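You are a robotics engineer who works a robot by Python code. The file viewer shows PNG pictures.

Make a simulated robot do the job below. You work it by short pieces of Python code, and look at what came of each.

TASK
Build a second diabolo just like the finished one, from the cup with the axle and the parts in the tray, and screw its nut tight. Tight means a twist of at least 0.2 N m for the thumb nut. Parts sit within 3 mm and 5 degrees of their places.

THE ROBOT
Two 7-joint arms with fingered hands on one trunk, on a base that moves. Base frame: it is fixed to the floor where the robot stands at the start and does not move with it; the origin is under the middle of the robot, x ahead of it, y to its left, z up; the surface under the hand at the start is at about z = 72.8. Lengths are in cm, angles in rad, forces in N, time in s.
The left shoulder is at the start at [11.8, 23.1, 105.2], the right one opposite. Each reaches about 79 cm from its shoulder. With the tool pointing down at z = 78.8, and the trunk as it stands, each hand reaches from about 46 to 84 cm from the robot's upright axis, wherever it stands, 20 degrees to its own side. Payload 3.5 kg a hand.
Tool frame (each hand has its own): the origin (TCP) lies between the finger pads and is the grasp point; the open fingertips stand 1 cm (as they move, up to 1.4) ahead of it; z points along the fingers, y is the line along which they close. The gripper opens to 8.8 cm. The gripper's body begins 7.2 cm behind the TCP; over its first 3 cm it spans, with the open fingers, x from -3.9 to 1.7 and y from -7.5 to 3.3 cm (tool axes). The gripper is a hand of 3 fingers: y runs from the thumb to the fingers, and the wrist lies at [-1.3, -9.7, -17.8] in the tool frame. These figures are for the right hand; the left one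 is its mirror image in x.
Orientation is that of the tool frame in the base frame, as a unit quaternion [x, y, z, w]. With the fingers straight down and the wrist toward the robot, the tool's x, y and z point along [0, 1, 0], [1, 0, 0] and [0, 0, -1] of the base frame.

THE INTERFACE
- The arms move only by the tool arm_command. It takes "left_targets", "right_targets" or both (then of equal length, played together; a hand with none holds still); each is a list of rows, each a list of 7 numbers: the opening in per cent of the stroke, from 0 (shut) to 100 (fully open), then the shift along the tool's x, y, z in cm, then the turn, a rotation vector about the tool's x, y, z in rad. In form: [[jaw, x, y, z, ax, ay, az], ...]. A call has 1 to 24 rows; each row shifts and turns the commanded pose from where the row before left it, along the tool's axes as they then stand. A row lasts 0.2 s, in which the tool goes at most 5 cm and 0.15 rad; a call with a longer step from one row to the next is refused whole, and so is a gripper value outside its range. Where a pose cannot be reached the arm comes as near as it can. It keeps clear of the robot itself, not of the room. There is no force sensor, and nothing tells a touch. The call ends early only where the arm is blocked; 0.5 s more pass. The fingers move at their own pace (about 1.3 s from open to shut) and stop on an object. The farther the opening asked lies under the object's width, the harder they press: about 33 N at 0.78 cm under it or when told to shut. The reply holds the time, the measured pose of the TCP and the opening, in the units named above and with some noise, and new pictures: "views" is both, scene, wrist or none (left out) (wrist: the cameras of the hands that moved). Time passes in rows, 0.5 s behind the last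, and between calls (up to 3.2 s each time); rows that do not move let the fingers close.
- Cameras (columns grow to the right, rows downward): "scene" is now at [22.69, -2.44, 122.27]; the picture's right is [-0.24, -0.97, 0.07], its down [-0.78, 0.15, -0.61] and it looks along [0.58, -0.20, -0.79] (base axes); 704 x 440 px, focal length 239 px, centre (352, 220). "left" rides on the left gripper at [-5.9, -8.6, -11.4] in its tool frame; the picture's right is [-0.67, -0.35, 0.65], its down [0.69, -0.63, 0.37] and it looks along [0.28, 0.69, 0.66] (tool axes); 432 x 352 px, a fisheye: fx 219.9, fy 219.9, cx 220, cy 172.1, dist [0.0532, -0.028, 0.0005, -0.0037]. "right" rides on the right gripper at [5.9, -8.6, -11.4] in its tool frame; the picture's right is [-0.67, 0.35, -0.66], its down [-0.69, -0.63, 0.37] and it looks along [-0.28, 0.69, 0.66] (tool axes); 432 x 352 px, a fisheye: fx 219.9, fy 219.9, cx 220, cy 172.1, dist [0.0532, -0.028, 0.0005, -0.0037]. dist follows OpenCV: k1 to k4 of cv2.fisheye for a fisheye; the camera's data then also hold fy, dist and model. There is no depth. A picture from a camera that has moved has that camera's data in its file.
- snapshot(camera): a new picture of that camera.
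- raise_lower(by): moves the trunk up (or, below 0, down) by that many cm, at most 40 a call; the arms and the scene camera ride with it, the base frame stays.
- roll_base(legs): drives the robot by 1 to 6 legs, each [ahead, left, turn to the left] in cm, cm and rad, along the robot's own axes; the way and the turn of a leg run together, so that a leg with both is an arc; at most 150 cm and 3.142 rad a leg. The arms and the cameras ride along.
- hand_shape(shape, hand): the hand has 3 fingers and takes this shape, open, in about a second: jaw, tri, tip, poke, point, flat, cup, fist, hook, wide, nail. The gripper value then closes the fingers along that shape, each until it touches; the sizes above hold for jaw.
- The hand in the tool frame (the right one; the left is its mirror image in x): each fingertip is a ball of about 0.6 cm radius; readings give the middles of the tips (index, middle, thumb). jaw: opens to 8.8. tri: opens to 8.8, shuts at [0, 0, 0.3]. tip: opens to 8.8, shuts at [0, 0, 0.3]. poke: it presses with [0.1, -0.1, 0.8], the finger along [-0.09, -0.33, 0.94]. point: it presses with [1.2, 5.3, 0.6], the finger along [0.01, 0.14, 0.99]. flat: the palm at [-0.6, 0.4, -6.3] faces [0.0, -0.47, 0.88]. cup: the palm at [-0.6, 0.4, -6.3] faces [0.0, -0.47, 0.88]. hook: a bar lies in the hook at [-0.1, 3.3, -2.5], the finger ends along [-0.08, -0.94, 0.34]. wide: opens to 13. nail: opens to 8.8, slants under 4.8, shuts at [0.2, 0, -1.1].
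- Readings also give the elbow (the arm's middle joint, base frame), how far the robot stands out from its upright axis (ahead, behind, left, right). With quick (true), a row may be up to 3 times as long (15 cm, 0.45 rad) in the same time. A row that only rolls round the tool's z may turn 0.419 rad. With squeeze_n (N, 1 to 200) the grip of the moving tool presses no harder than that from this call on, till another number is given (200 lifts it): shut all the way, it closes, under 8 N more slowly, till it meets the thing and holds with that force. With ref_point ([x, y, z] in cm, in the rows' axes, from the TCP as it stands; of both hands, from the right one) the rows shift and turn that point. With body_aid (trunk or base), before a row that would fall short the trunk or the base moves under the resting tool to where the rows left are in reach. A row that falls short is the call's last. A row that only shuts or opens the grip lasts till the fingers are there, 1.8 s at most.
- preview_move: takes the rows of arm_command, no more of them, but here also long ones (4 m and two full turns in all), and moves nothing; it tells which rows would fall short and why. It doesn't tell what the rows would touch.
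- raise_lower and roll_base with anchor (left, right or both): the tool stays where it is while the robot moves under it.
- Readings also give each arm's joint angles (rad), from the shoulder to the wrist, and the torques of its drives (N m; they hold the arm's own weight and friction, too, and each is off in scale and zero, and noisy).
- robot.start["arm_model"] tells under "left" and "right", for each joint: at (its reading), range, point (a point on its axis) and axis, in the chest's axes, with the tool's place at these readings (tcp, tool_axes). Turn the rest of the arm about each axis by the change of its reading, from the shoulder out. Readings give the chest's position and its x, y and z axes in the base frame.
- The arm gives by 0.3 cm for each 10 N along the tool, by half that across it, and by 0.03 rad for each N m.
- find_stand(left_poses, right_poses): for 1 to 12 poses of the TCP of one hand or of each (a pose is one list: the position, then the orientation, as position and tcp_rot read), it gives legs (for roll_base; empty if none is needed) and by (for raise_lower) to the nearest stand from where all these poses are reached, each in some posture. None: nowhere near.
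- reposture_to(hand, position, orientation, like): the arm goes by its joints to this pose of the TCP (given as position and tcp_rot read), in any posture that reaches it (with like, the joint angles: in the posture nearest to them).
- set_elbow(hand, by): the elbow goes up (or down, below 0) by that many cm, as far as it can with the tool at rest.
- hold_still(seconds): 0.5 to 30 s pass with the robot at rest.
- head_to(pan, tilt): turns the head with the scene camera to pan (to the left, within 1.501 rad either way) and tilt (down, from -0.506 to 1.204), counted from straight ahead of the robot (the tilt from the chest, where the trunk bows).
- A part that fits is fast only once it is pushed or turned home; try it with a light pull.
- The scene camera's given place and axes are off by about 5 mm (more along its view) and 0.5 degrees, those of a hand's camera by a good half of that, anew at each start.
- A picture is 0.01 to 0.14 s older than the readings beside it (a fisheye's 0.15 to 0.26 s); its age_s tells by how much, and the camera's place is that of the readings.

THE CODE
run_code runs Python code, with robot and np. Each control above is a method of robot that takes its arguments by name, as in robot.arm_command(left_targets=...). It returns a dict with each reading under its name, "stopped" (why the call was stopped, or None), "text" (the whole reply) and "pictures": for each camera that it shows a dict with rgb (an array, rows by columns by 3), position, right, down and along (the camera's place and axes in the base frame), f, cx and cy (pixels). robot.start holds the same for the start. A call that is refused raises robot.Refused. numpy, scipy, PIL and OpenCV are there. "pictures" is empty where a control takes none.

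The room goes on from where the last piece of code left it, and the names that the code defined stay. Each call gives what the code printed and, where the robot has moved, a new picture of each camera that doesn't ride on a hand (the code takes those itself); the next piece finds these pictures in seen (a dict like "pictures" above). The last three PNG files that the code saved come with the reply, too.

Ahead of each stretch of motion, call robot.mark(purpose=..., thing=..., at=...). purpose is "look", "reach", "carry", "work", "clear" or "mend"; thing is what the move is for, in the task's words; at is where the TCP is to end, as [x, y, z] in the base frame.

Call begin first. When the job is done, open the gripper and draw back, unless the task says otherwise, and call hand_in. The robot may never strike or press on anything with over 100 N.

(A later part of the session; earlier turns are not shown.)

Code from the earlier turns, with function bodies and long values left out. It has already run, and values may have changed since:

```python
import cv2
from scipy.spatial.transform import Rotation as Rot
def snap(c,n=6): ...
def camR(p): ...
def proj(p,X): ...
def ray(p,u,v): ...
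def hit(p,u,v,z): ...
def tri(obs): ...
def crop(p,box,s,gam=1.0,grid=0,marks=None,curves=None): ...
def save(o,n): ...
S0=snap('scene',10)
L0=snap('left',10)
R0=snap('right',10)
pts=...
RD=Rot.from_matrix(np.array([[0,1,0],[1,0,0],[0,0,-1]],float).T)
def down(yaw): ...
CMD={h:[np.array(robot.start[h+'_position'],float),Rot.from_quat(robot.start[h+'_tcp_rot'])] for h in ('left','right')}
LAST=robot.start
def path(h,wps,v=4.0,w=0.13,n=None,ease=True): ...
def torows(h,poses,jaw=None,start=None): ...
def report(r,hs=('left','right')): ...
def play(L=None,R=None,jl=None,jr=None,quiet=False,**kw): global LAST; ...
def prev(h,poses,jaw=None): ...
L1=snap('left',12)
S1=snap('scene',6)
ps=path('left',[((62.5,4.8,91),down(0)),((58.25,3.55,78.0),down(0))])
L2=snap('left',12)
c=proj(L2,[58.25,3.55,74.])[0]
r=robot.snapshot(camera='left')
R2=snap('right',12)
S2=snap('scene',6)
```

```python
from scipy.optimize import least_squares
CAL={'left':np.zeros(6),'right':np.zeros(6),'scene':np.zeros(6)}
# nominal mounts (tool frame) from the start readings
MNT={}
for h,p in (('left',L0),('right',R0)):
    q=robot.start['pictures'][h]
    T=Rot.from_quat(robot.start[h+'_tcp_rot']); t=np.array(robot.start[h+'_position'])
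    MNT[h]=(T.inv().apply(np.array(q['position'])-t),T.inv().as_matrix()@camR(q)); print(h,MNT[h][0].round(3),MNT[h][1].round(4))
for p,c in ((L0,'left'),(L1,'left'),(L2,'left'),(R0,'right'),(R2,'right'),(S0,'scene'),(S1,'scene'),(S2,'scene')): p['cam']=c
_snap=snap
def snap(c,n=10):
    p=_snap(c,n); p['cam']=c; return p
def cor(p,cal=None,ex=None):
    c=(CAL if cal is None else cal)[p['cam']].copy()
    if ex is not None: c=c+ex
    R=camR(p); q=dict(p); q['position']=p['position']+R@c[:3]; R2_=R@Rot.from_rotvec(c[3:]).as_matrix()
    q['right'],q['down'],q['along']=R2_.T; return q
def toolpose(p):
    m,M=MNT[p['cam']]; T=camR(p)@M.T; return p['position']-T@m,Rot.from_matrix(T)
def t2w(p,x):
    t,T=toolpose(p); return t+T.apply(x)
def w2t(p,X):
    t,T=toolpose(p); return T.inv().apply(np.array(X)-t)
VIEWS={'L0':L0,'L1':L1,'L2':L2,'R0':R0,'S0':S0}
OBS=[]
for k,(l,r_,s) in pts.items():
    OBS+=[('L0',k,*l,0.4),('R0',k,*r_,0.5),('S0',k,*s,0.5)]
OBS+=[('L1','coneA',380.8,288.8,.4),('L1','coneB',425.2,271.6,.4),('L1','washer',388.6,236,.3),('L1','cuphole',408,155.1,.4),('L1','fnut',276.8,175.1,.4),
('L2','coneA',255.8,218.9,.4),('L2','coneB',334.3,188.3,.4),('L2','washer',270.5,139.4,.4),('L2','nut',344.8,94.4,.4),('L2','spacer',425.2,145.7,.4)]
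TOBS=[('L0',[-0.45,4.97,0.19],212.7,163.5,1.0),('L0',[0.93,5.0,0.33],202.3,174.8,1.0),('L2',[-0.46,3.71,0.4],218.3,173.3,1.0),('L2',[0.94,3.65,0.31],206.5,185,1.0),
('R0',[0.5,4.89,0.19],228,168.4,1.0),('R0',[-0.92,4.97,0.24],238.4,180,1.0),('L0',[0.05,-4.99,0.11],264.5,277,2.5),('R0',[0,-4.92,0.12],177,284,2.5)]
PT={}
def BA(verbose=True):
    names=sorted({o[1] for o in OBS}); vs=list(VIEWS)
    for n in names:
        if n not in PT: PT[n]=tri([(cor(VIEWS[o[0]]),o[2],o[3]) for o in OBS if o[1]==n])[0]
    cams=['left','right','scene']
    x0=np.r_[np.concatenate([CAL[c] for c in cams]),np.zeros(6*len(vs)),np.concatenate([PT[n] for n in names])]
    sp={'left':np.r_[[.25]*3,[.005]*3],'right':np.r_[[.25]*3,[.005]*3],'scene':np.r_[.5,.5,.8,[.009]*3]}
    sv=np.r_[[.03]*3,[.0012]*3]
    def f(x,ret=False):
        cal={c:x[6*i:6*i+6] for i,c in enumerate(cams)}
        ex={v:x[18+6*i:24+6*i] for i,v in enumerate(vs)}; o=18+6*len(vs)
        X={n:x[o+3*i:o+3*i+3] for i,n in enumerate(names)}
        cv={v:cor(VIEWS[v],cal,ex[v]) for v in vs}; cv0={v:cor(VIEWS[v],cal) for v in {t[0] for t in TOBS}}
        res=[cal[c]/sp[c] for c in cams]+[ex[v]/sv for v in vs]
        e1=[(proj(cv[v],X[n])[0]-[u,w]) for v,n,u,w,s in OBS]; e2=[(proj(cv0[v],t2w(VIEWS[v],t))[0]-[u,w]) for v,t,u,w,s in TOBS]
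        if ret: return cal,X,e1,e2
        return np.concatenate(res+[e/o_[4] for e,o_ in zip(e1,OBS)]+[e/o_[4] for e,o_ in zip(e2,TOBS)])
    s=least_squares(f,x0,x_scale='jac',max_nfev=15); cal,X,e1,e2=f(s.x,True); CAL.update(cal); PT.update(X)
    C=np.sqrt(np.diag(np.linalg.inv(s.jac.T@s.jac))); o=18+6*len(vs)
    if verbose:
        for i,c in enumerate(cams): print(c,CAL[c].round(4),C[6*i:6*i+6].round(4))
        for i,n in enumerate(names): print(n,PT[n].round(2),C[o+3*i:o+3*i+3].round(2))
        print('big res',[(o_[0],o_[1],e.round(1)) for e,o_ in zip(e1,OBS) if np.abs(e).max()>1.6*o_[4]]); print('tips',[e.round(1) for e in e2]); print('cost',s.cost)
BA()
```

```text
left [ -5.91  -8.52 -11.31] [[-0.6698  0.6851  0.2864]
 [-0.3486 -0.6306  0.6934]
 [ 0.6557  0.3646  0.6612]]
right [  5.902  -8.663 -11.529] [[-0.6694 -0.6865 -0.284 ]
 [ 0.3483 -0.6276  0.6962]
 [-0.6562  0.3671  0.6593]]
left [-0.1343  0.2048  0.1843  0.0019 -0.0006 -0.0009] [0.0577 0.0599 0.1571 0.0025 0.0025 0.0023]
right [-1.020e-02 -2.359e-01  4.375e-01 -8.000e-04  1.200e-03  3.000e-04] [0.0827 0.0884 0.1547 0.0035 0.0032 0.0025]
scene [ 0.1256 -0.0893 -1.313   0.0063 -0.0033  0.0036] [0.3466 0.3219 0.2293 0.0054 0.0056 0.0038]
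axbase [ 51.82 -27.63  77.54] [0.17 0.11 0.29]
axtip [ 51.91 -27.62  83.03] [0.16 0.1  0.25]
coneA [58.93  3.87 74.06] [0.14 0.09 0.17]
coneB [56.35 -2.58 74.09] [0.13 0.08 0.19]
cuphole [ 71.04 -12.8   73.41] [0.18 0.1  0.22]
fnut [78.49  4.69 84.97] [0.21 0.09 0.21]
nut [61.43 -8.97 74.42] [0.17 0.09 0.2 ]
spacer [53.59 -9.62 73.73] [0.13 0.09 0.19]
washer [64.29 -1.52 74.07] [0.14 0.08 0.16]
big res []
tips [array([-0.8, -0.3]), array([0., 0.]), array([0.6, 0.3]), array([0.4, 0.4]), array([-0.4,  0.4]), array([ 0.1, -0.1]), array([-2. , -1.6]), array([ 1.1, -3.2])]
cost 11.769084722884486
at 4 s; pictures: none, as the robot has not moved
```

```python
for i in range(4):
    p=robot.snapshot(camera='left')['pictures']['left']; print(p['position'],p['along'],p['age_s'])
for p,t in ((L0,[46.54,3.86,101.12]),(L1,[69.54,6.95,98.24]),(L2,[58.17,3.58,78.23])):
    a,T=toolpose(p); print((a-t).round(3),(T*RD.inv()).as_rotvec().round(4))
a,T=toolpose(R2); print(a.round(3),LAST['right_position'],(T*RD.inv()).as_rotvec().round(4),LAST['right_tcp_rot'])
def circ(c,r,n=(0,0,1),a0=0,a1=360,N=73):
    n=np.array(n,float); n/=np.linalg.norm(n); a=np.cross([0,1,0],n) if abs(n[1])<0.9 else np.cross([1,0,0],n); a/=np.linalg.norm(a); b=np.cross(n,a)
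    t=np.radians(np.linspace(a0,a1,N)); return np.array(c)+r*(np.outer(np.cos(t),a)+np.outer(np.sin(t),b))
q=cor(L2)
cv=[]
for k in ('coneA','coneB'):
    c=PT[k]; cv+=[proj(q,circ(c,0.35)),proj(q,circ(c-[0,0,0.9],2.1)),proj(q,circ(c-[0,0,1.3],2.1))]
c=PT['washer']; cv+=[proj(q,circ(c,1.7)),proj(q,circ(c-[0,0,0.3],1.7))]
c=PT['nut']; cv+=[proj(q,circ(c,1.3)),proj(q,circ(c-[0,0,1.7],1.3))]
c=PT['spacer']; cv+=[proj(q,circ(c,.75)),proj(q,circ(c-[0,0,1.],.75))]
save(crop(L2,(235,75,432,255),7,0.8,5,curves=cv),'l.png')
c=PT['fnut']*[1,1,0]
cv=[proj(q,circ(c+[0,0,z],r_)) for z,r_ in ((78.3,2.1),(78.7,2.1),(79.6,.75),(80.6,.75),(81.5,2.1),(81.9,2.1),(87.4,5.9),(72.8,5.9))]
save(crop(L2,(70,15,240,165),7,0.8,5,curves=cv),'l2.png')
```

```text
[49.77 -2.33 89.63] [ 0.6941  0.2871 -0.6601] 0.204
[49.77 -2.33 89.63] [ 0.6941  0.2871 -0.6601] 0.204
[49.77 -2.33 89.63] [ 0.6941  0.2871 -0.6601] 0.204
[49.77 -2.33 89.63] [ 0.6941  0.2871 -0.6601] 0.204
[-0.  0.  0.] [-0.  0.  0.]
[ 0.084 -0.118  0.034] [ 0.0017  0.0006 -0.002 ]
[0.133 0.017 0.109] [ 0.0025 -0.0005 -0.0014]
[ 45.11  -33.771 105.778] [45.11, -33.78, 105.79] [ 0.0023  0.0022 -0.003 ] [0.708, 0.706, 0.0, -0.002]
at 4 s; pictures: l.png, l2.png
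```

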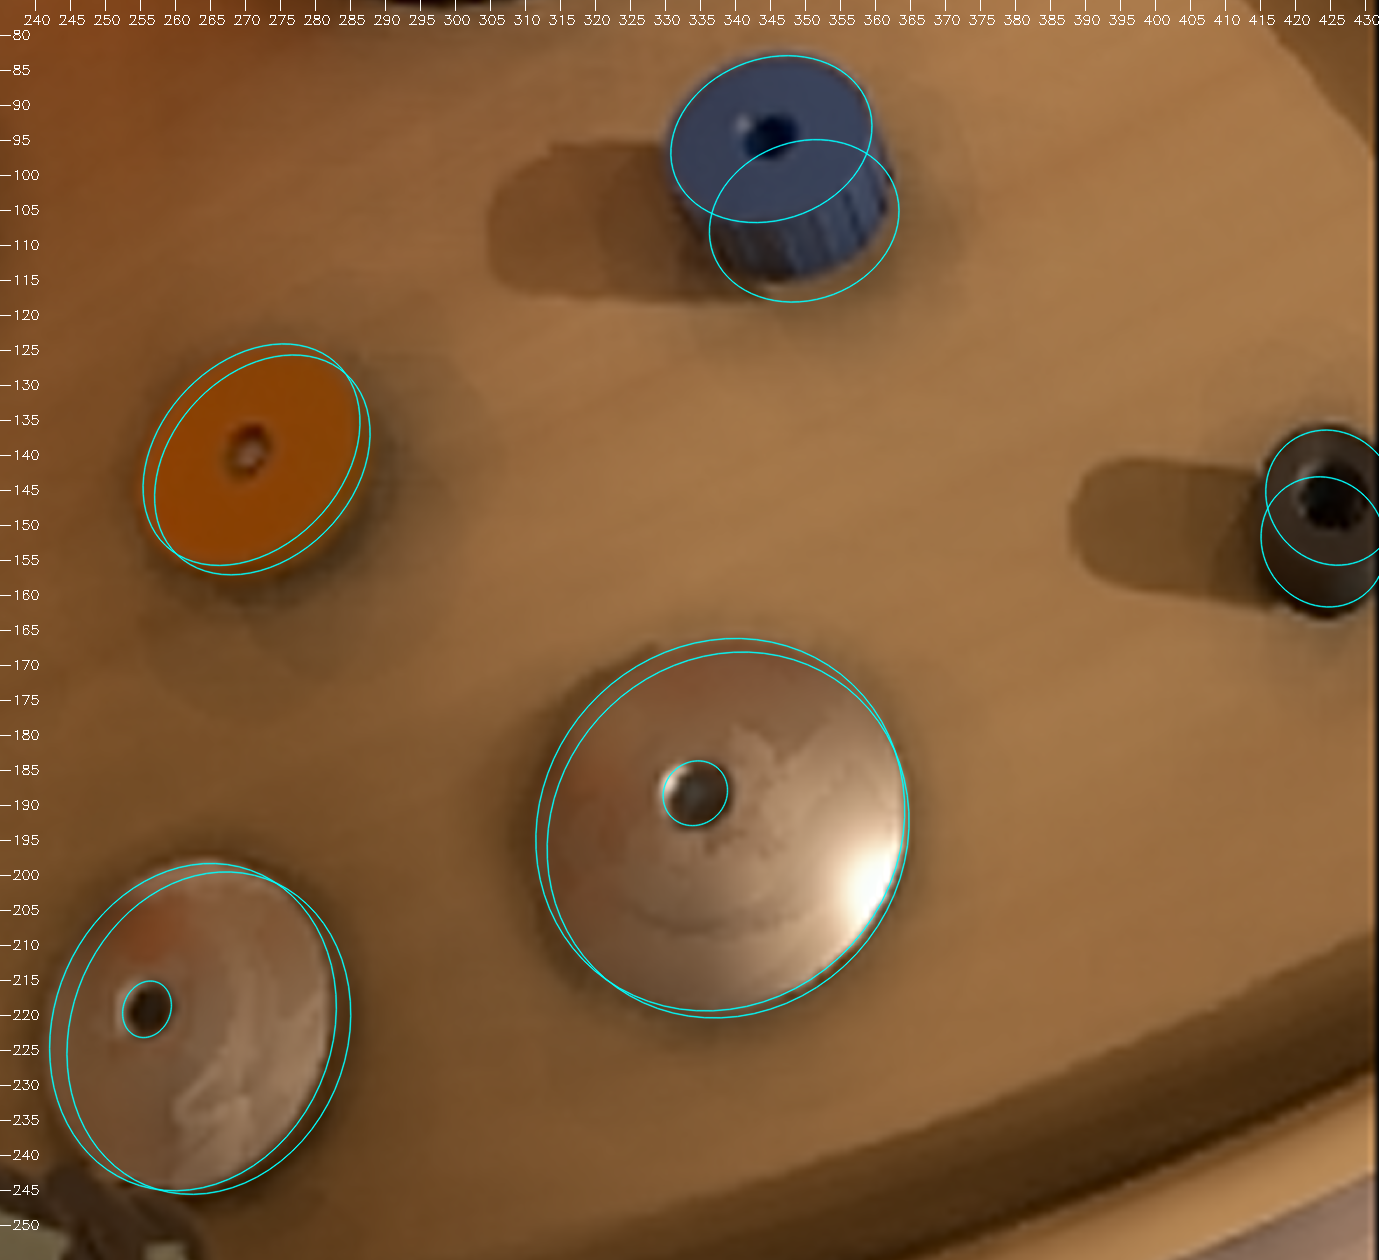

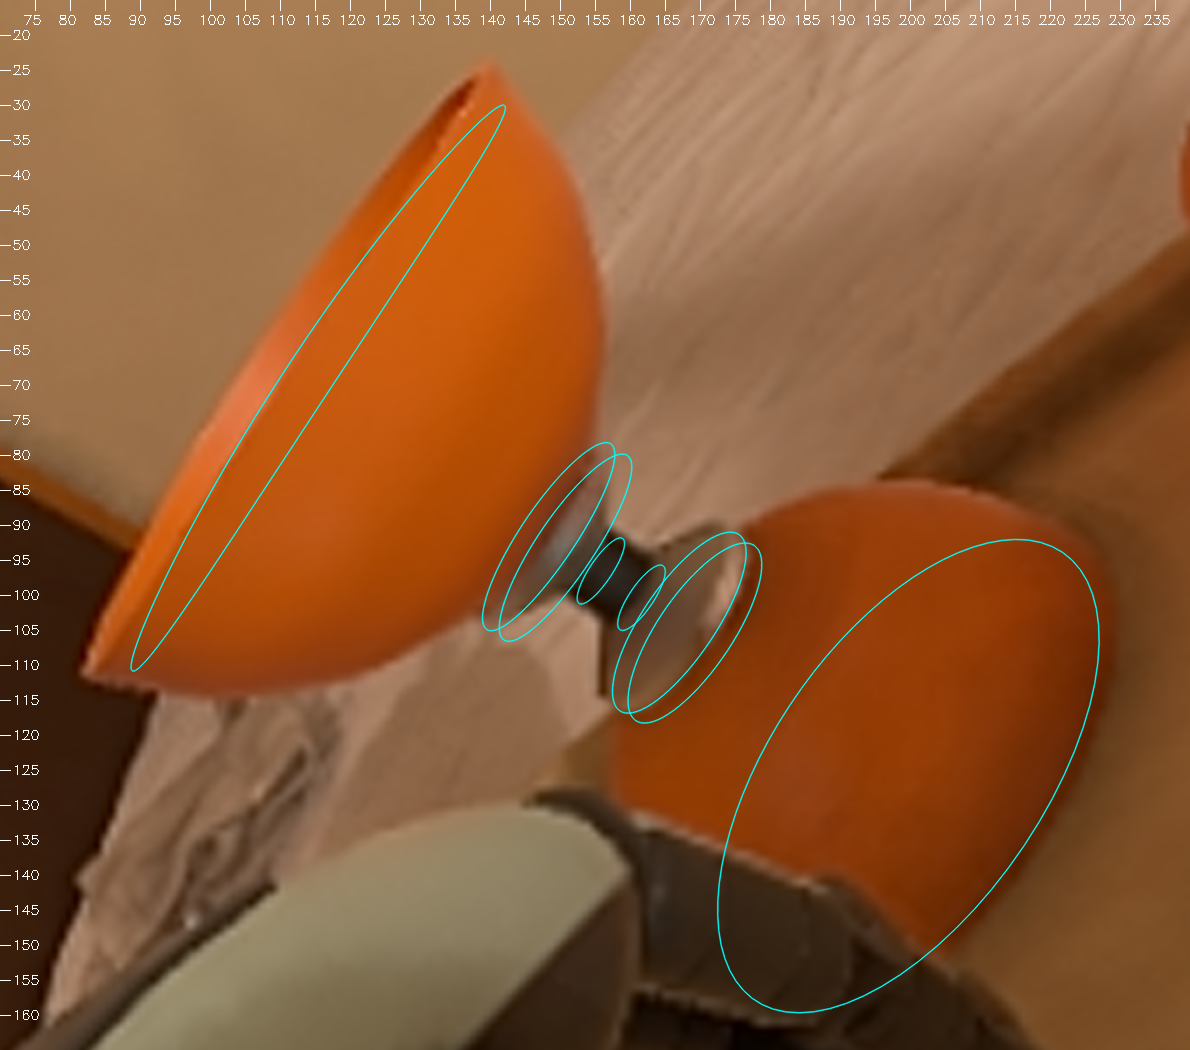

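```python
MNT['left']=(np.array([-5.9,-8.6,-11.4]),MNT['left'][1]); MNT['right']=(np.array([5.9,-8.6,-11.4]),MNT['right'][1])
BA()
a,T=toolpose(L2); print(a,a-CMD['left'][0])
c=PT['coneA']; tgt=np.array([c[0]-0.05,c[1]-0.1-0.03,73.6]); print(tgt)
ps=path('left',[((tgt[0],tgt[1],75.6),down(0)),(tgt,down(0))],v=1.3)
r=play(L=ps,jl=np.linspace(70,62,len(ps)))
print(r['left_fingertips'],r['left_joint torques'])
L3=snap('left',12); print(toolpose(L3)[0])
q=cor(L3); cv=[proj(q,circ(c,0.35)),proj(q,circ(c-[0,0,0.8],2.1)),proj(q,circ(c-[0,0,1.2],2.1))]
save(crop(L3,(170,145,300,285),8,0.7,5,curves=cv,marks=proj(q,t2w(L3,r['left_fingertips']))),'l.png')
save(crop(L3,(0,0,432,352),3,0.7,20),'l2.png')
```

```text
left [-0.0976  0.1789  0.2141  0.002  -0.0005 -0.0009] [0.058  0.0601 0.1576 0.0025 0.0025 0.0023]
right [ 0.0396 -0.2451  0.4076 -0.0014  0.0018 -0.0005] [0.0822 0.0879 0.1542 0.0035 0.0032 0.0025]
scene [ 0.1402 -0.0908 -1.287   0.0064 -0.003   0.0037] [0.3468 0.3221 0.2294 0.0054 0.0056 0.0038]
axbase [ 51.85 -27.69  77.48] [0.17 0.11 0.29]
axtip [ 51.95 -27.68  82.98] [0.16 0.1  0.25]
coneA [58.96  3.83 74.03] [0.14 0.09 0.17]
coneB [56.38 -2.61 74.06] [0.13 0.08 0.19]
cuphole [ 71.07 -12.84  73.37] [0.18 0.1  0.22]
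fnut [78.51  4.65 84.95] [0.21 0.09 0.21]
nut [61.45 -9.01 74.38] [0.17 0.09 0.2 ]
spacer [53.61 -9.66 73.7 ] [0.13 0.09 0.2 ]
washer [64.32 -1.56 74.04] [0.14 0.08 0.16]
big res []
tips [array([-0.7, -0.2]), array([0.1, 0.1]), array([0.6, 0.3]), array([0.5, 0.4]), array([-0.3,  0.3]), array([ 0.2, -0.1]), array([-2.3, -2.2]), array([ 0.8, -2.5])]
cost 11.51297512367718
[58.38329829  3.58690522 78.24881706] [0.13329829 0.03690522 0.24881706]
[58.90950926  3.70397548 73.6       ]
left pos [58.87  3.74 73.96] err [-0.04  0.04  0.36] rot err [0.001 0.001 0.   ] gap 5.59 q [1.477, 0.67, -1.307, 1.7, 1.131, -1.595, 1.934]
t 5.7 stopped None
[[-0.47, 3.36, 0.42], [0.82, 3.46, 0.33], [0.09, -3.4, 0.22]] [11.94, 2.58, 5.06, 1.24, -0.08, 0.11, 0.03]
[59.06184704  3.74096438 73.78427145]
at 6 s; pictures: scene, l.png, l2.png
```

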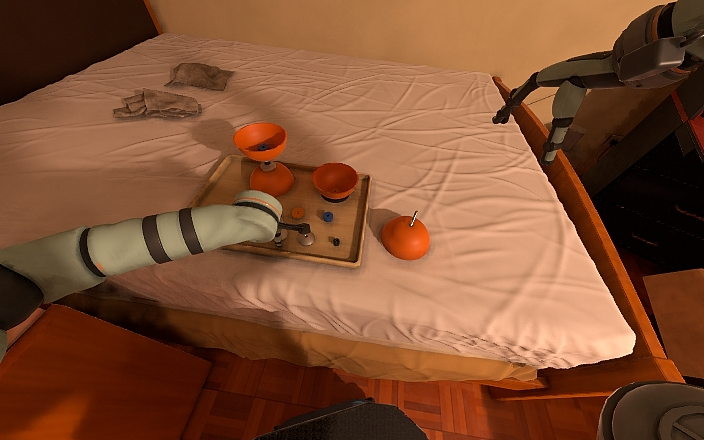

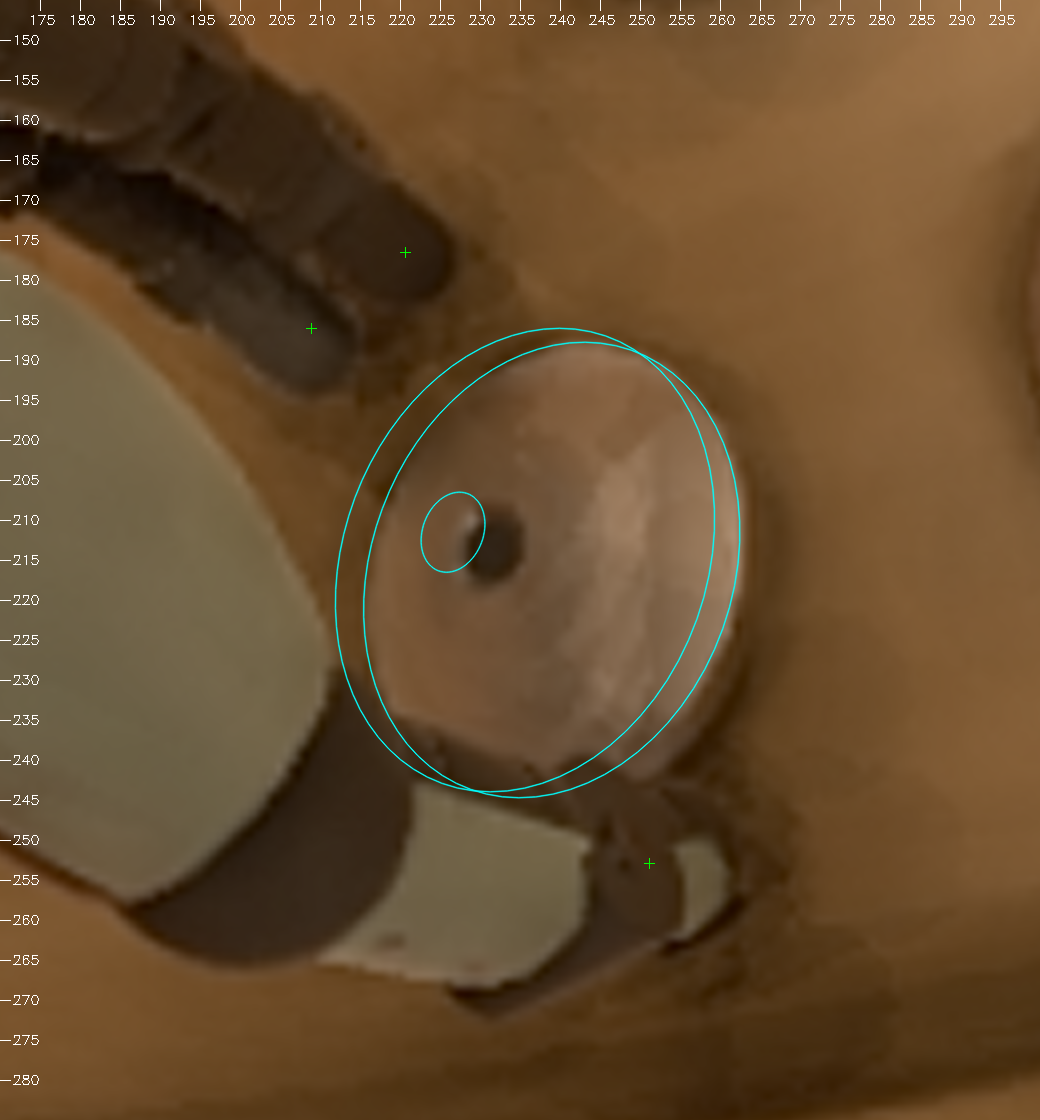

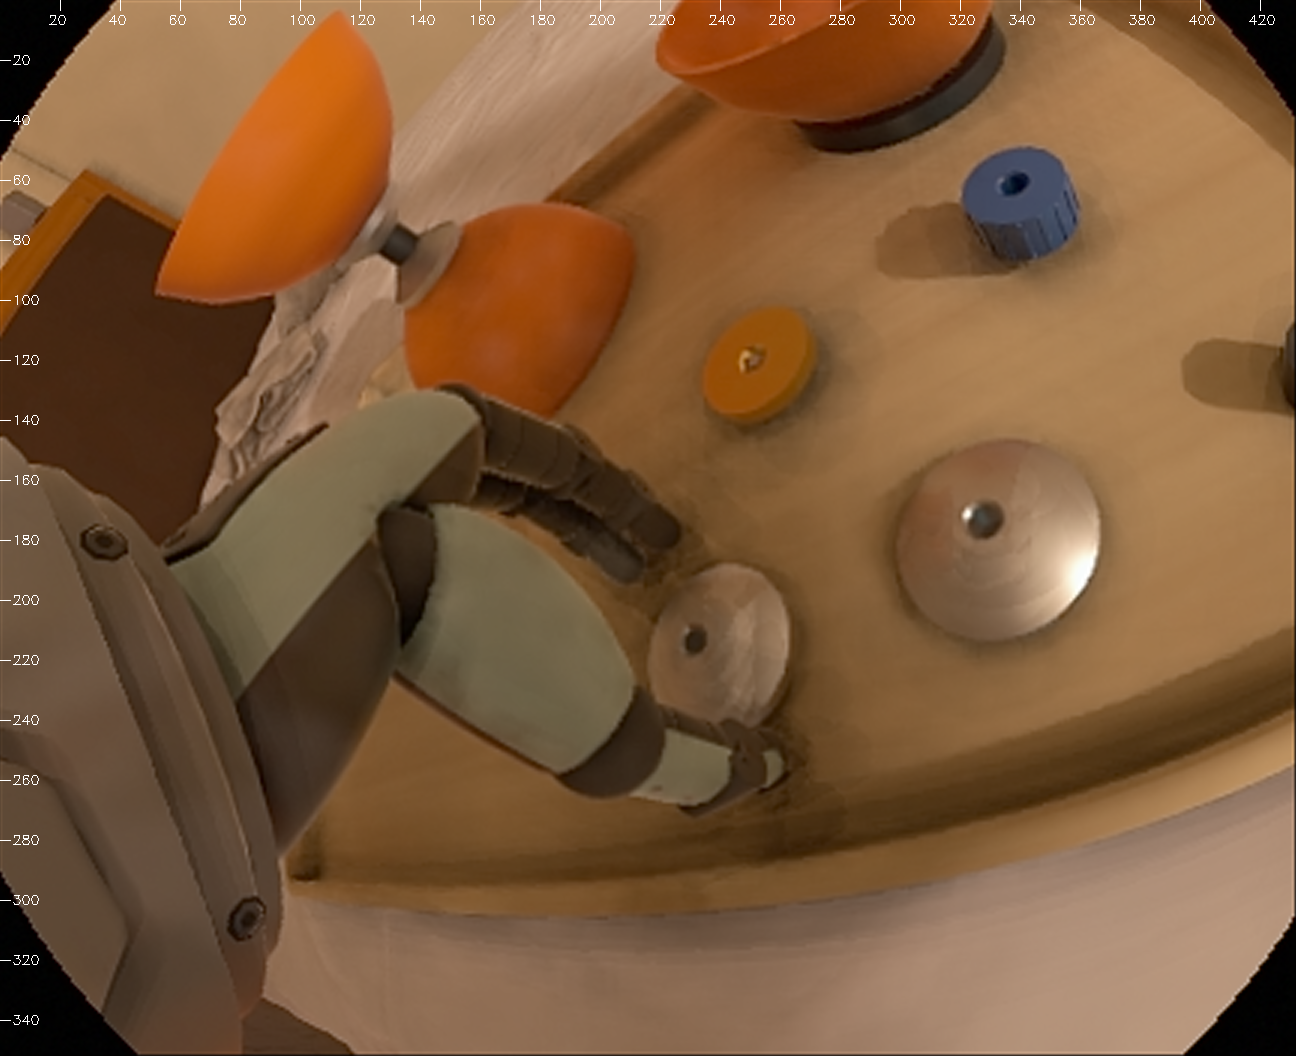

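```python
q=cor(L3)
mk=proj(q,[PT[k] for k in ('coneA','coneB','washer','nut')]); print(mk)
save(crop(L3,(215,40,375,225),7,0.8,5,marks=mk),'l.png')
print(LAST['text'])
for i in range(2):
    p=robot.snapshot(camera='left')['pictures']['left']; print(p['position'],p['along'],p['right'],p['age_s'])
print(L3['position'],L2['position'],L1['position'],L0['position'])
```

```text
[[226.51336879 211.44398315]
 [324.2785908  169.3770146 ]
 [247.56335598 116.2800572 ]
 [335.5654213   57.83718021]]
time: 5.7
left_position: [58.87, 3.74, 73.96]
left_tcp_rot: [0.707, 0.707, 0.0, -0.001]
left_finger_gap: 5.59
left_shape: jaw
left_fingertips: [[-0.47, 3.36, 0.42], [0.82, 3.46, 0.33], [0.09, -3.4, 0.22]]
left_joint angles: [1.477, 0.67, -1.307, 1.7, 1.131, -1.595, 1.934]
left_joint torques: [11.94, 2.58, 5.06, 1.24, -0.08, 0.11, 0.03]
left_elbow: [39.73, 31.99, 96.2]
right_position: [45.12, -33.78, 105.78]
right_tcp_rot: [0.708, 0.706, 0.0, -0.002]
right_finger_gap: 8.75
right_shape: jaw
right_fingertips: [[0.5, 4.89, 0.19], [-0.92, 4.97, 0.21], [0.0, -4.92, 0.12]]
right_joint angles: [1.335, 2.019, -0.506, 2.154, 2.238, -1.559, 1.185]
right_joint torques: [4.68, 4.76, 4.75, -3.07, -0.24, 0.16, 0.01]
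right_elbow: [12.95, -51.31, 115.19]
left joints allow a turn about the tool's z of: [2.443, -0.873]
trunk travel left (down, up): [-12.5, 33.0]
robot x, y, heading: [-0.21, -0.09, 0.004]
stands out: [64.9, 23.8, 37.8, 59.0]
chest position: [5.97, -0.12, 103.67]
chest axes: [[0.9579, 0.0003, -0.2871], [0.0, 1.0, 0.0011], [0.2871, -0.0011, 0.9579]]
head pan, tilt: [-0.255, 0.628]
[50.45 -2.15 85.18] [ 0.694   0.2855 -0.661 ] [-0.3496 -0.6688 -0.6561] 0.2
[50.45 -2.15 85.18] [ 0.694   0.2855 -0.661 ] [-0.3496 -0.6688 -0.6561] 0.2
[50.45 -2.15 85.18] [49.77 -2.33 89.63] [ 61.1    0.92 109.58] [ 38.02  -2.05 112.43]
at 6 s; pictures: l.png
```

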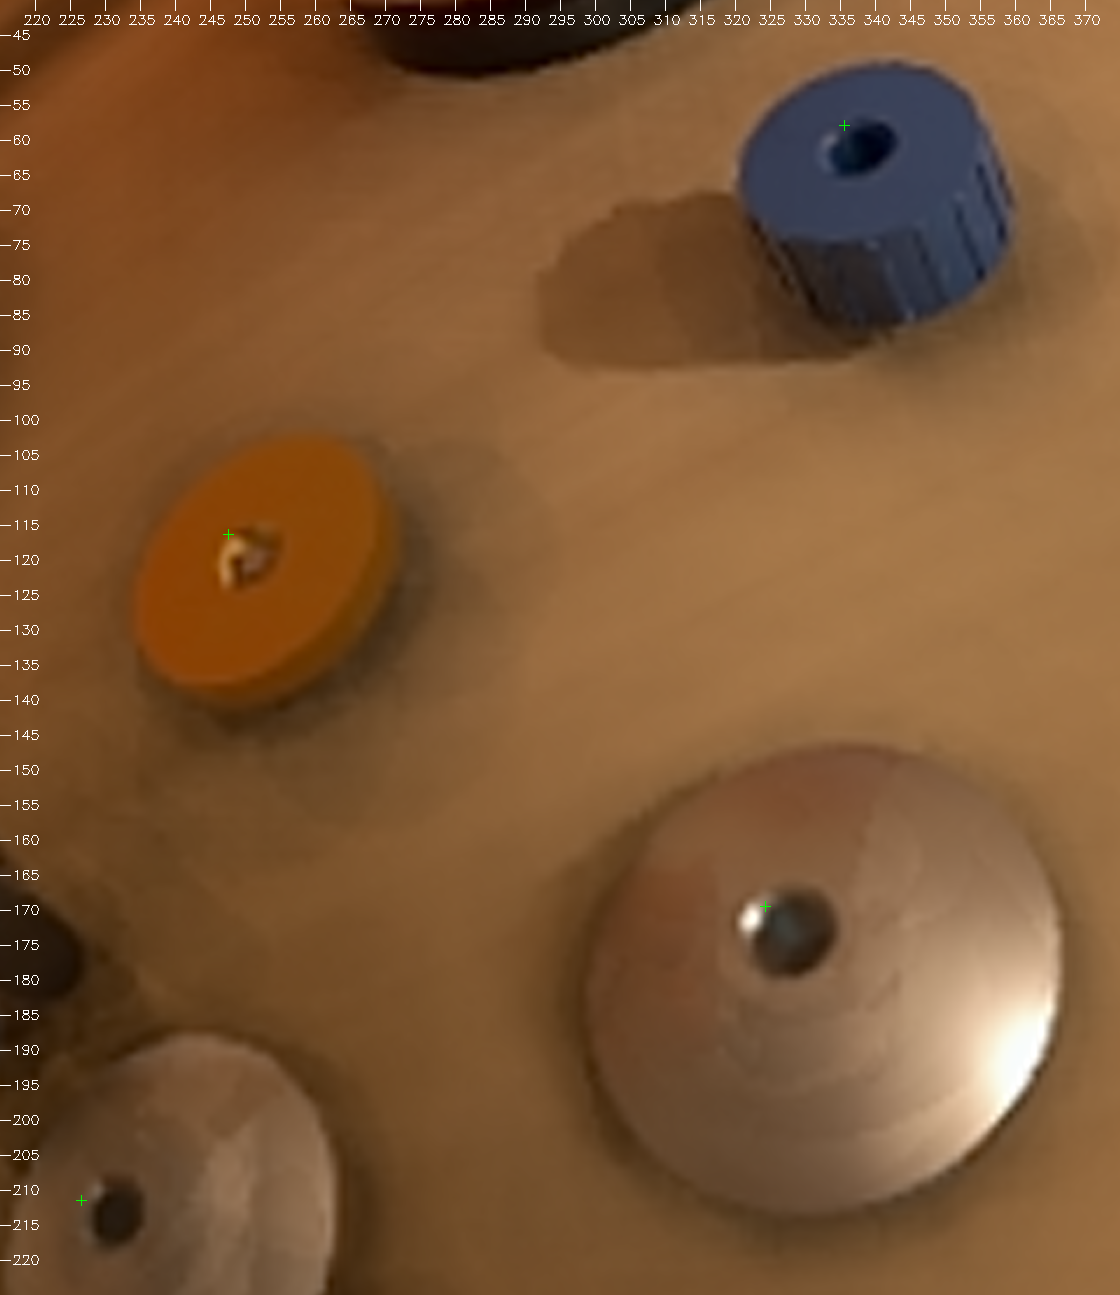

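```python
L3b=snap('left',12)
def shift(a,b,box):
    x0,y0,x1,y1=box
    A=a['rgb'][y0:y1,x0:x1].mean(2).astype(np.float32);B=b['rgb'][y0:y1,x0:x1].mean(2).astype(np.float32)
    w=np.eye(2,3,dtype=np.float32); cv2.findTransformECC(A,B,w,cv2.MOTION_TRANSLATION); return w[:,2]
print(shift(L3,L3b,(290,40,380,225)),L3b['position'],L3b['age_s'])
r=robot.hold_still(seconds=0.5); report(r); print(r['left_joint torques'])
L3c=snap('left',12); print(shift(L3,L3c,(290,40,380,225)),L3c['position'],toolpose(L3c)[0])
```

```text
[ 0.00532986 -0.00118791] [50.45 -2.15 85.18] 0.2
left pos [58.85  3.74 73.95] err [-0.06  0.04  0.35] rot err [0. 0. 0.] gap 5.61 q [1.477, 0.67, -1.309, 1.7, 1.129, -1.595, 1.936]
right pos [ 45.12 -33.78 105.77] err [-0.01  0.02 -0.02] rot err [0.001 0.001 0.   ] gap 8.75 q [1.335, 2.019, -0.506, 2.154, 2.238, -1.559, 1.185]
t 6.2 stopped None
[12.46, 3.22, 5.21, 1.61, -0.09, 0.05, 0.01]
[ 0.11936162 -2.543931  ] [50.41 -2.15 85.16] [59.03826907  3.73980482 73.77610032]
at 6 s; pictures: scene
```

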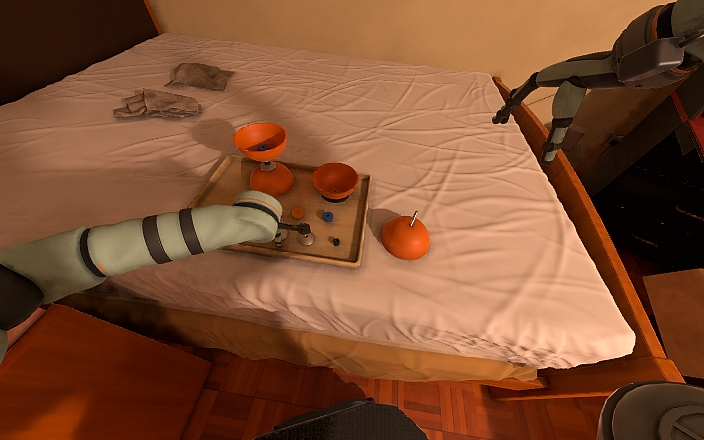

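```python
q=cor(L3c)
mk=proj(q,[PT[k] for k in ('coneA','coneB','washer','nut')]); print(mk)
save(crop(L3c,(200,40,375,250),6,0.8,5,marks=mk),'l.png')
c=PT['coneA'];cv=[proj(q,circ(c,0.35)),proj(q,circ(c-[0,0,0.8],2.1)),proj(q,circ(c-[0,0,1.2],2.1))]
save(crop(L3c,(190,155,280,275),9,0.6,5,curves=cv,marks=proj(q,t2w(L3c,r['left_fingertips']))),'l2.png')
save(crop(L3c,(100,50,170,120),14,0.7,5),'l3.png')
```

```text
[[226.29474704 211.16416278]
 [323.92843795 169.03068695]
 [247.41317814 116.15583514]
 [335.28272107  57.70492592]]
at 6 s; pictures: l.png, l2.png, l3.png
```

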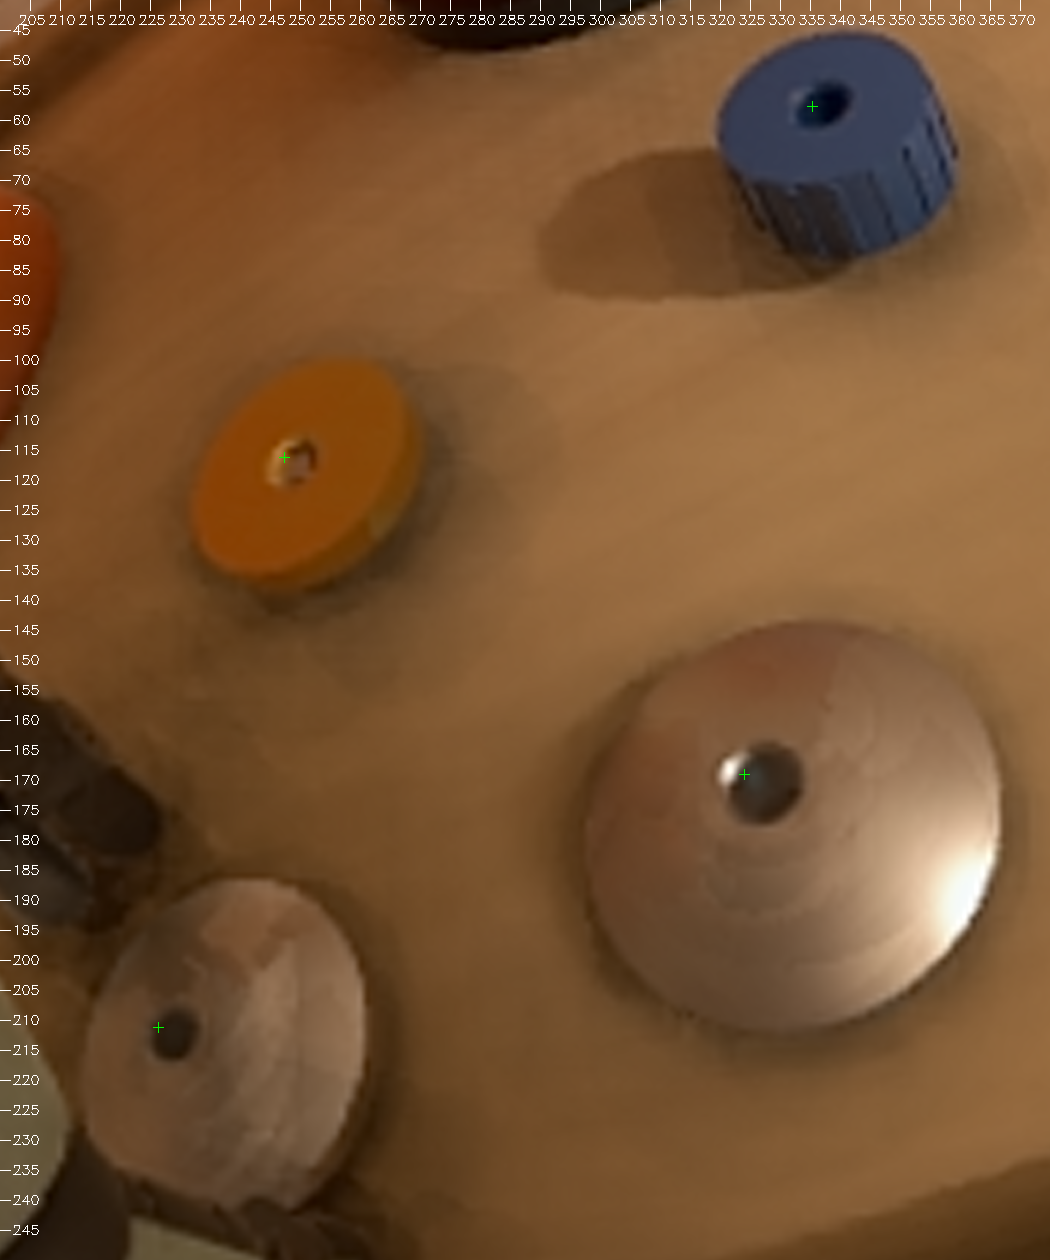

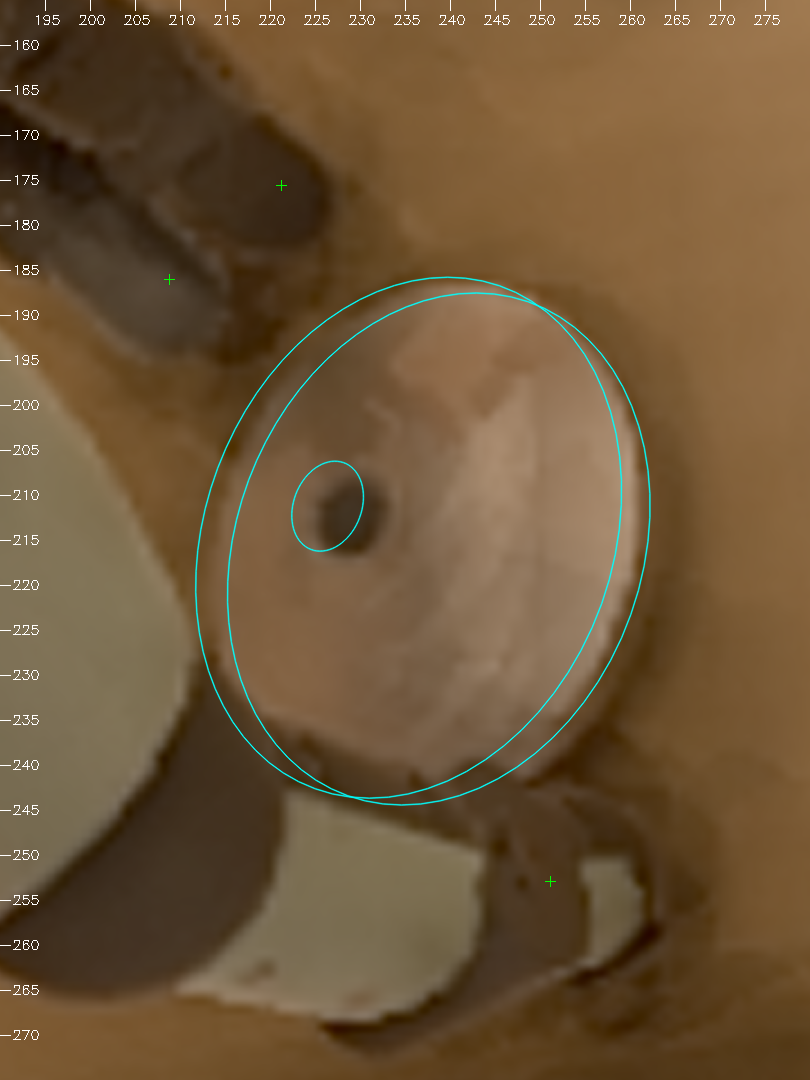

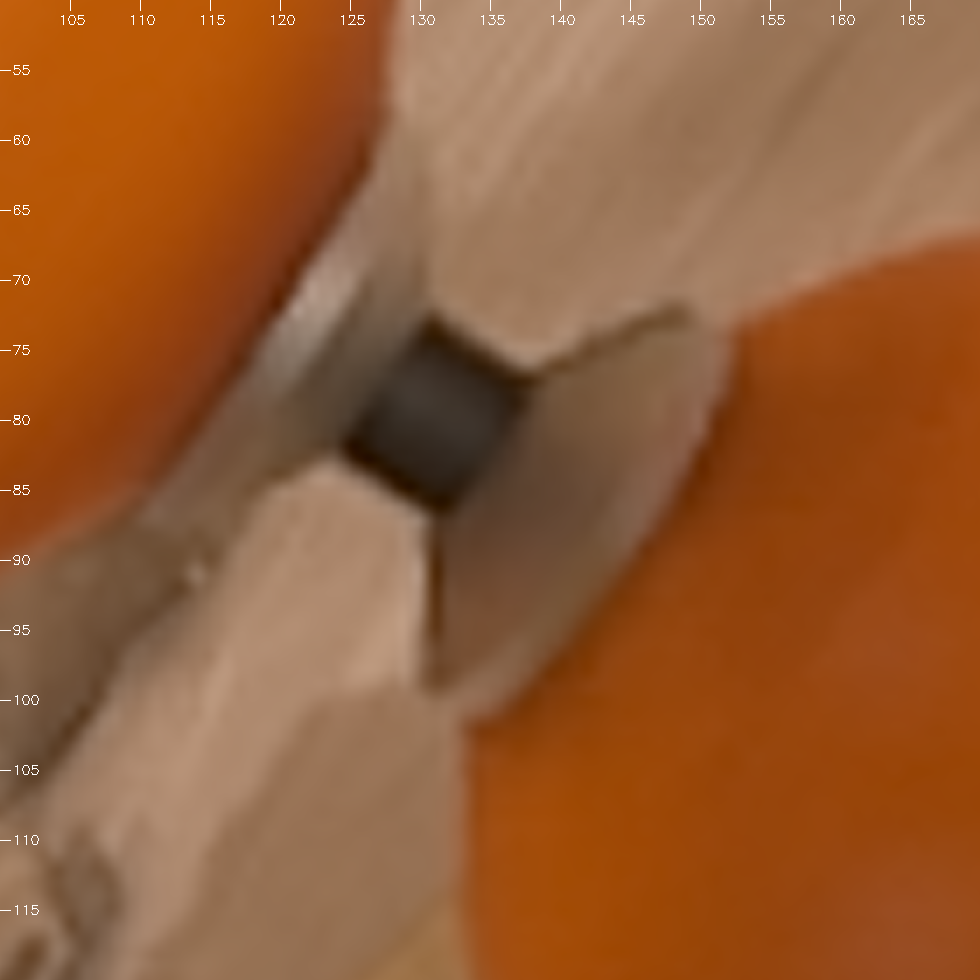

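```python
VS={'L1':8,'L2':8}
VIEWS['L3']=L3c
OBS+=[('L3','coneA',227.9,211.8,.4),('L3','coneB',326.6,170.3,.4),('L3','washer',248.6,116.9,.4),('L3','nut',336.5,57.4,.4)]
TOBS+=[('L3',[-0.46,3.39,0.39],220,175.7,1.0),('L3',[0.88,3.42,0.33],208.3,187.3,1.0)]
EX={}
def BA(verbose=True):
    names=sorted({o[1] for o in OBS}); vs=list(VIEWS)
    for n in names:
        if n not in PT: PT[n]=tri([(cor(VIEWS[o[0]]),o[2],o[3]) for o in OBS if o[1]==n])[0]
    cams=['left','right','scene']
    x0=np.r_[np.concatenate([CAL[c] for c in cams]),np.concatenate([EX.get(v,np.zeros(6)) for v in vs]),np.concatenate([PT[n] for n in names])]
    sp={'left':np.r_[[.25]*3,[.005]*3],'right':np.r_[[.25]*3,[.005]*3],'scene':np.r_[.5,.5,.8,[.009]*3]}
    sv={v:np.r_[[.04*VS.get(v,1)]*3,[.0012]*3] for v in vs}
    def f(x,ret=False):
        cal={c:x[6*i:6*i+6] for i,c in enumerate(cams)}
        ex={v:x[18+6*i:24+6*i] for i,v in enumerate(vs)}; o=18+6*len(vs)
        X={n:x[o+3*i:o+3*i+3] for i,n in enumerate(names)}
        cv={v:cor(VIEWS[v],cal,ex[v]) for v in vs}; cv0={v:cor(VIEWS[v],cal) for v in {t[0] for t in TOBS}}
        res=[cal[c]/sp[c] for c in cams]+[ex[v]/sv[v] for v in vs]
        e1=[(proj(cv[v],X[n])[0]-[u,w]) for v,n,u,w,s in OBS]; e2=[(proj(cv0[v],t2w(VIEWS[v],t))[0]-[u,w]) for v,t,u,w,s in TOBS]
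        if ret: return cal,X,e1,e2,ex
        return np.concatenate(res+[e/o_[4] for e,o_ in zip(e1,OBS)]+[e/o_[4] for e,o_ in zip(e2,TOBS)])
    s=least_squares(f,x0,x_scale='jac',max_nfev=10); cal,X,e1,e2,ex=f(s.x,True); CAL.update(cal); PT.update(X); EX.update(ex)
    C=np.sqrt(np.diag(np.linalg.inv(s.jac.T@s.jac))); o=18+6*len(vs)
    if verbose:
        for i,c in enumerate(cams): print(c,CAL[c].round(4),C[6*i:6*i+6].round(4))
        for i,n in enumerate(names): print(n,PT[n].round(2),C[o+3*i:o+3*i+3].round(2))
        print({v:(camR(VIEWS[v])@EX[v][:3]).round(2).tolist() for v in vs})
        print('big res',[(o_[0],o_[1],e.round(1)) for e,o_ in zip(e1,OBS) if np.abs(e).max()>1.6*o_[4]]); print('tips',[e.round(1).tolist() for e in e2]); print('cost',s.cost)
np.set_printoptions(suppress=True,linewidth=160)
BA()
print(w2t(L3c,PT['coneA']), toolpose(L3c)[0])
q=cor(L3c,ex=EX['L3'])
cv=[]
for k in ('coneA','coneB'):
    c=PT[k]; cv+=[proj(q,circ(c,0.4)),proj(q,circ(c-[0,0,0.8],2.1)),proj(q,circ(c-[0,0,1.2],2.1))]
c=PT['washer']; cv+=[proj(q,circ(c,1.7)),proj(q,circ(c-[0,0,0.5],1.7))]
c=PT['nut']; cv+=[proj(q,circ(c,1.3)),proj(q,circ(c-[0,0,1.4],1.3))]
save(crop(L3c,(200,40,375,250),6,0.8,5,curves=cv),'l.png')
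```

```text
left [-0.1427  0.1498  0.2157  0.0004  0.0023 -0.0013] [0.0532 0.0569 0.16   0.0026 0.0024 0.0029]
right [ 0.0422 -0.2506  0.4026 -0.0019  0.0013 -0.0022] [0.0824 0.0898 0.1553 0.0037 0.0033 0.0026]
scene [ 0.1699 -0.0889 -1.2908  0.0054 -0.0026  0.0019] [0.3472 0.3233 0.2345 0.0054 0.0056 0.0041]
axbase [ 51.78 -27.72  77.52] [0.17 0.11 0.29]
axtip [ 51.89 -27.7   83.02] [0.17 0.1  0.25]
coneA [58.88  3.79 73.97] [0.15 0.09 0.18]
coneB [56.29 -2.67 73.97] [0.14 0.08 0.21]
cuphole [ 70.98 -12.86  73.33] [0.21 0.1  0.24]
fnut [78.38  4.62 84.9 ] [0.3  0.12 0.24]
nut [61.32 -9.03 74.46] [0.16 0.09 0.17]
spacer [53.5  -9.7  73.74] [0.13 0.09 0.21]
washer [64.23 -1.59 73.99] [0.17 0.08 0.17]
{'L0': [-0.0, -0.01, 0.0], 'L1': [-0.02, 0.01, -0.15], 'L2': [-0.11, -0.03, -0.0], 'R0': [0.0, -0.0, -0.01], 'S0': [-0.0, -0.0, 0.0], 'L3': [0.0, 0.01, 0.0]}
big res []
tips [[-0.8, -0.2], [0.0, 0.0], [0.5, 0.4], [0.4, 0.4], [-0.2, 0.2], [0.3, -0.2], [-2.2, -2.2], [0.7, -2.7], [0.1, 0.5], [0.1, -0.4]]
cost 13.12905960791244
[ 0.05466732 -0.15784942 -0.19907226] [59.03826907  3.73980482 73.77610032]
at 6 s; pictures: l.png
```

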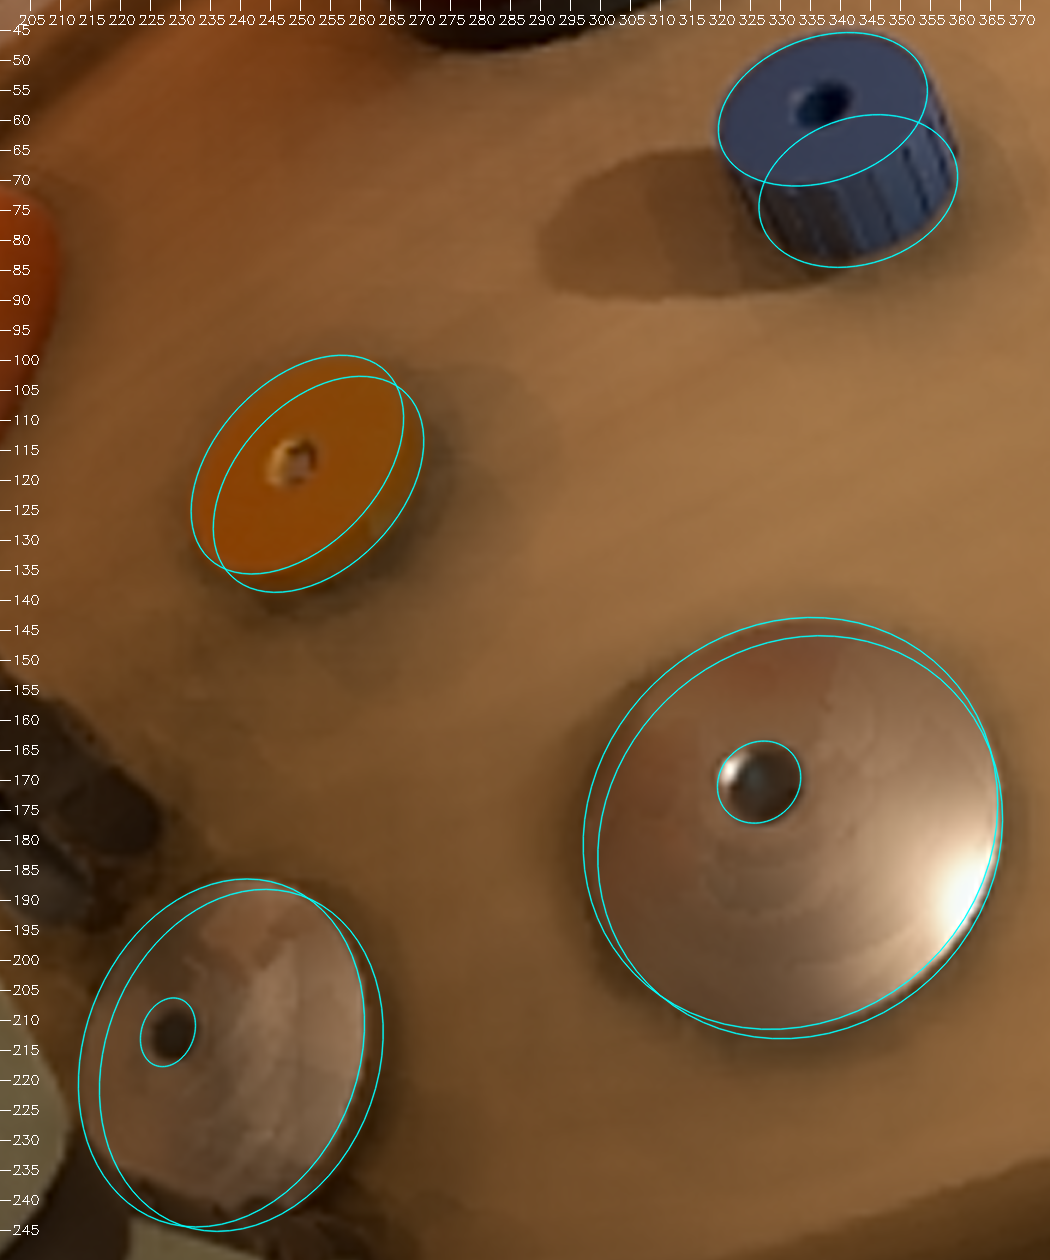

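```python
def here(h): return (CMD[h][0].copy(),CMD[h][1])
def off(h,d,R=None): return (CMD[h][0]+np.array(d,float),CMD[h][1] if R is None else R)
p=off('left',[-0.12,0,-0.12])
r=play(L=[p,p,p,p],jl=[58,0,0,0],squeeze_n=10)
print(r['left_fingertips'],r['left_joint torques'])
L4=snap('left',10); print(toolpose(L4)[0])
save(crop(L4,(190,155,280,275),9,0.6,5,marks=proj(cor(L4),t2w(L4,r['left_fingertips']))),'l2.png')
```

```text
left pos [58.77  3.66 73.75] err [-0.02 -0.04  0.27] rot err [0. 0. 0.] gap 3.51 q [1.475, 0.67, -1.309, 1.703, 1.129, -1.597, 1.939]
t 7.5 stopped None
[[-0.5, 2.34, 0.3], [0.93, 2.5, 0.29], [-0.03, -2.27, 0.19]] [11.34, 2.92, 4.3, 0.64, 0.04, -0.02, -0.08]
[58.79849539  3.8171279  73.75492696]
at 8 s; pictures: scene, l2.png
```

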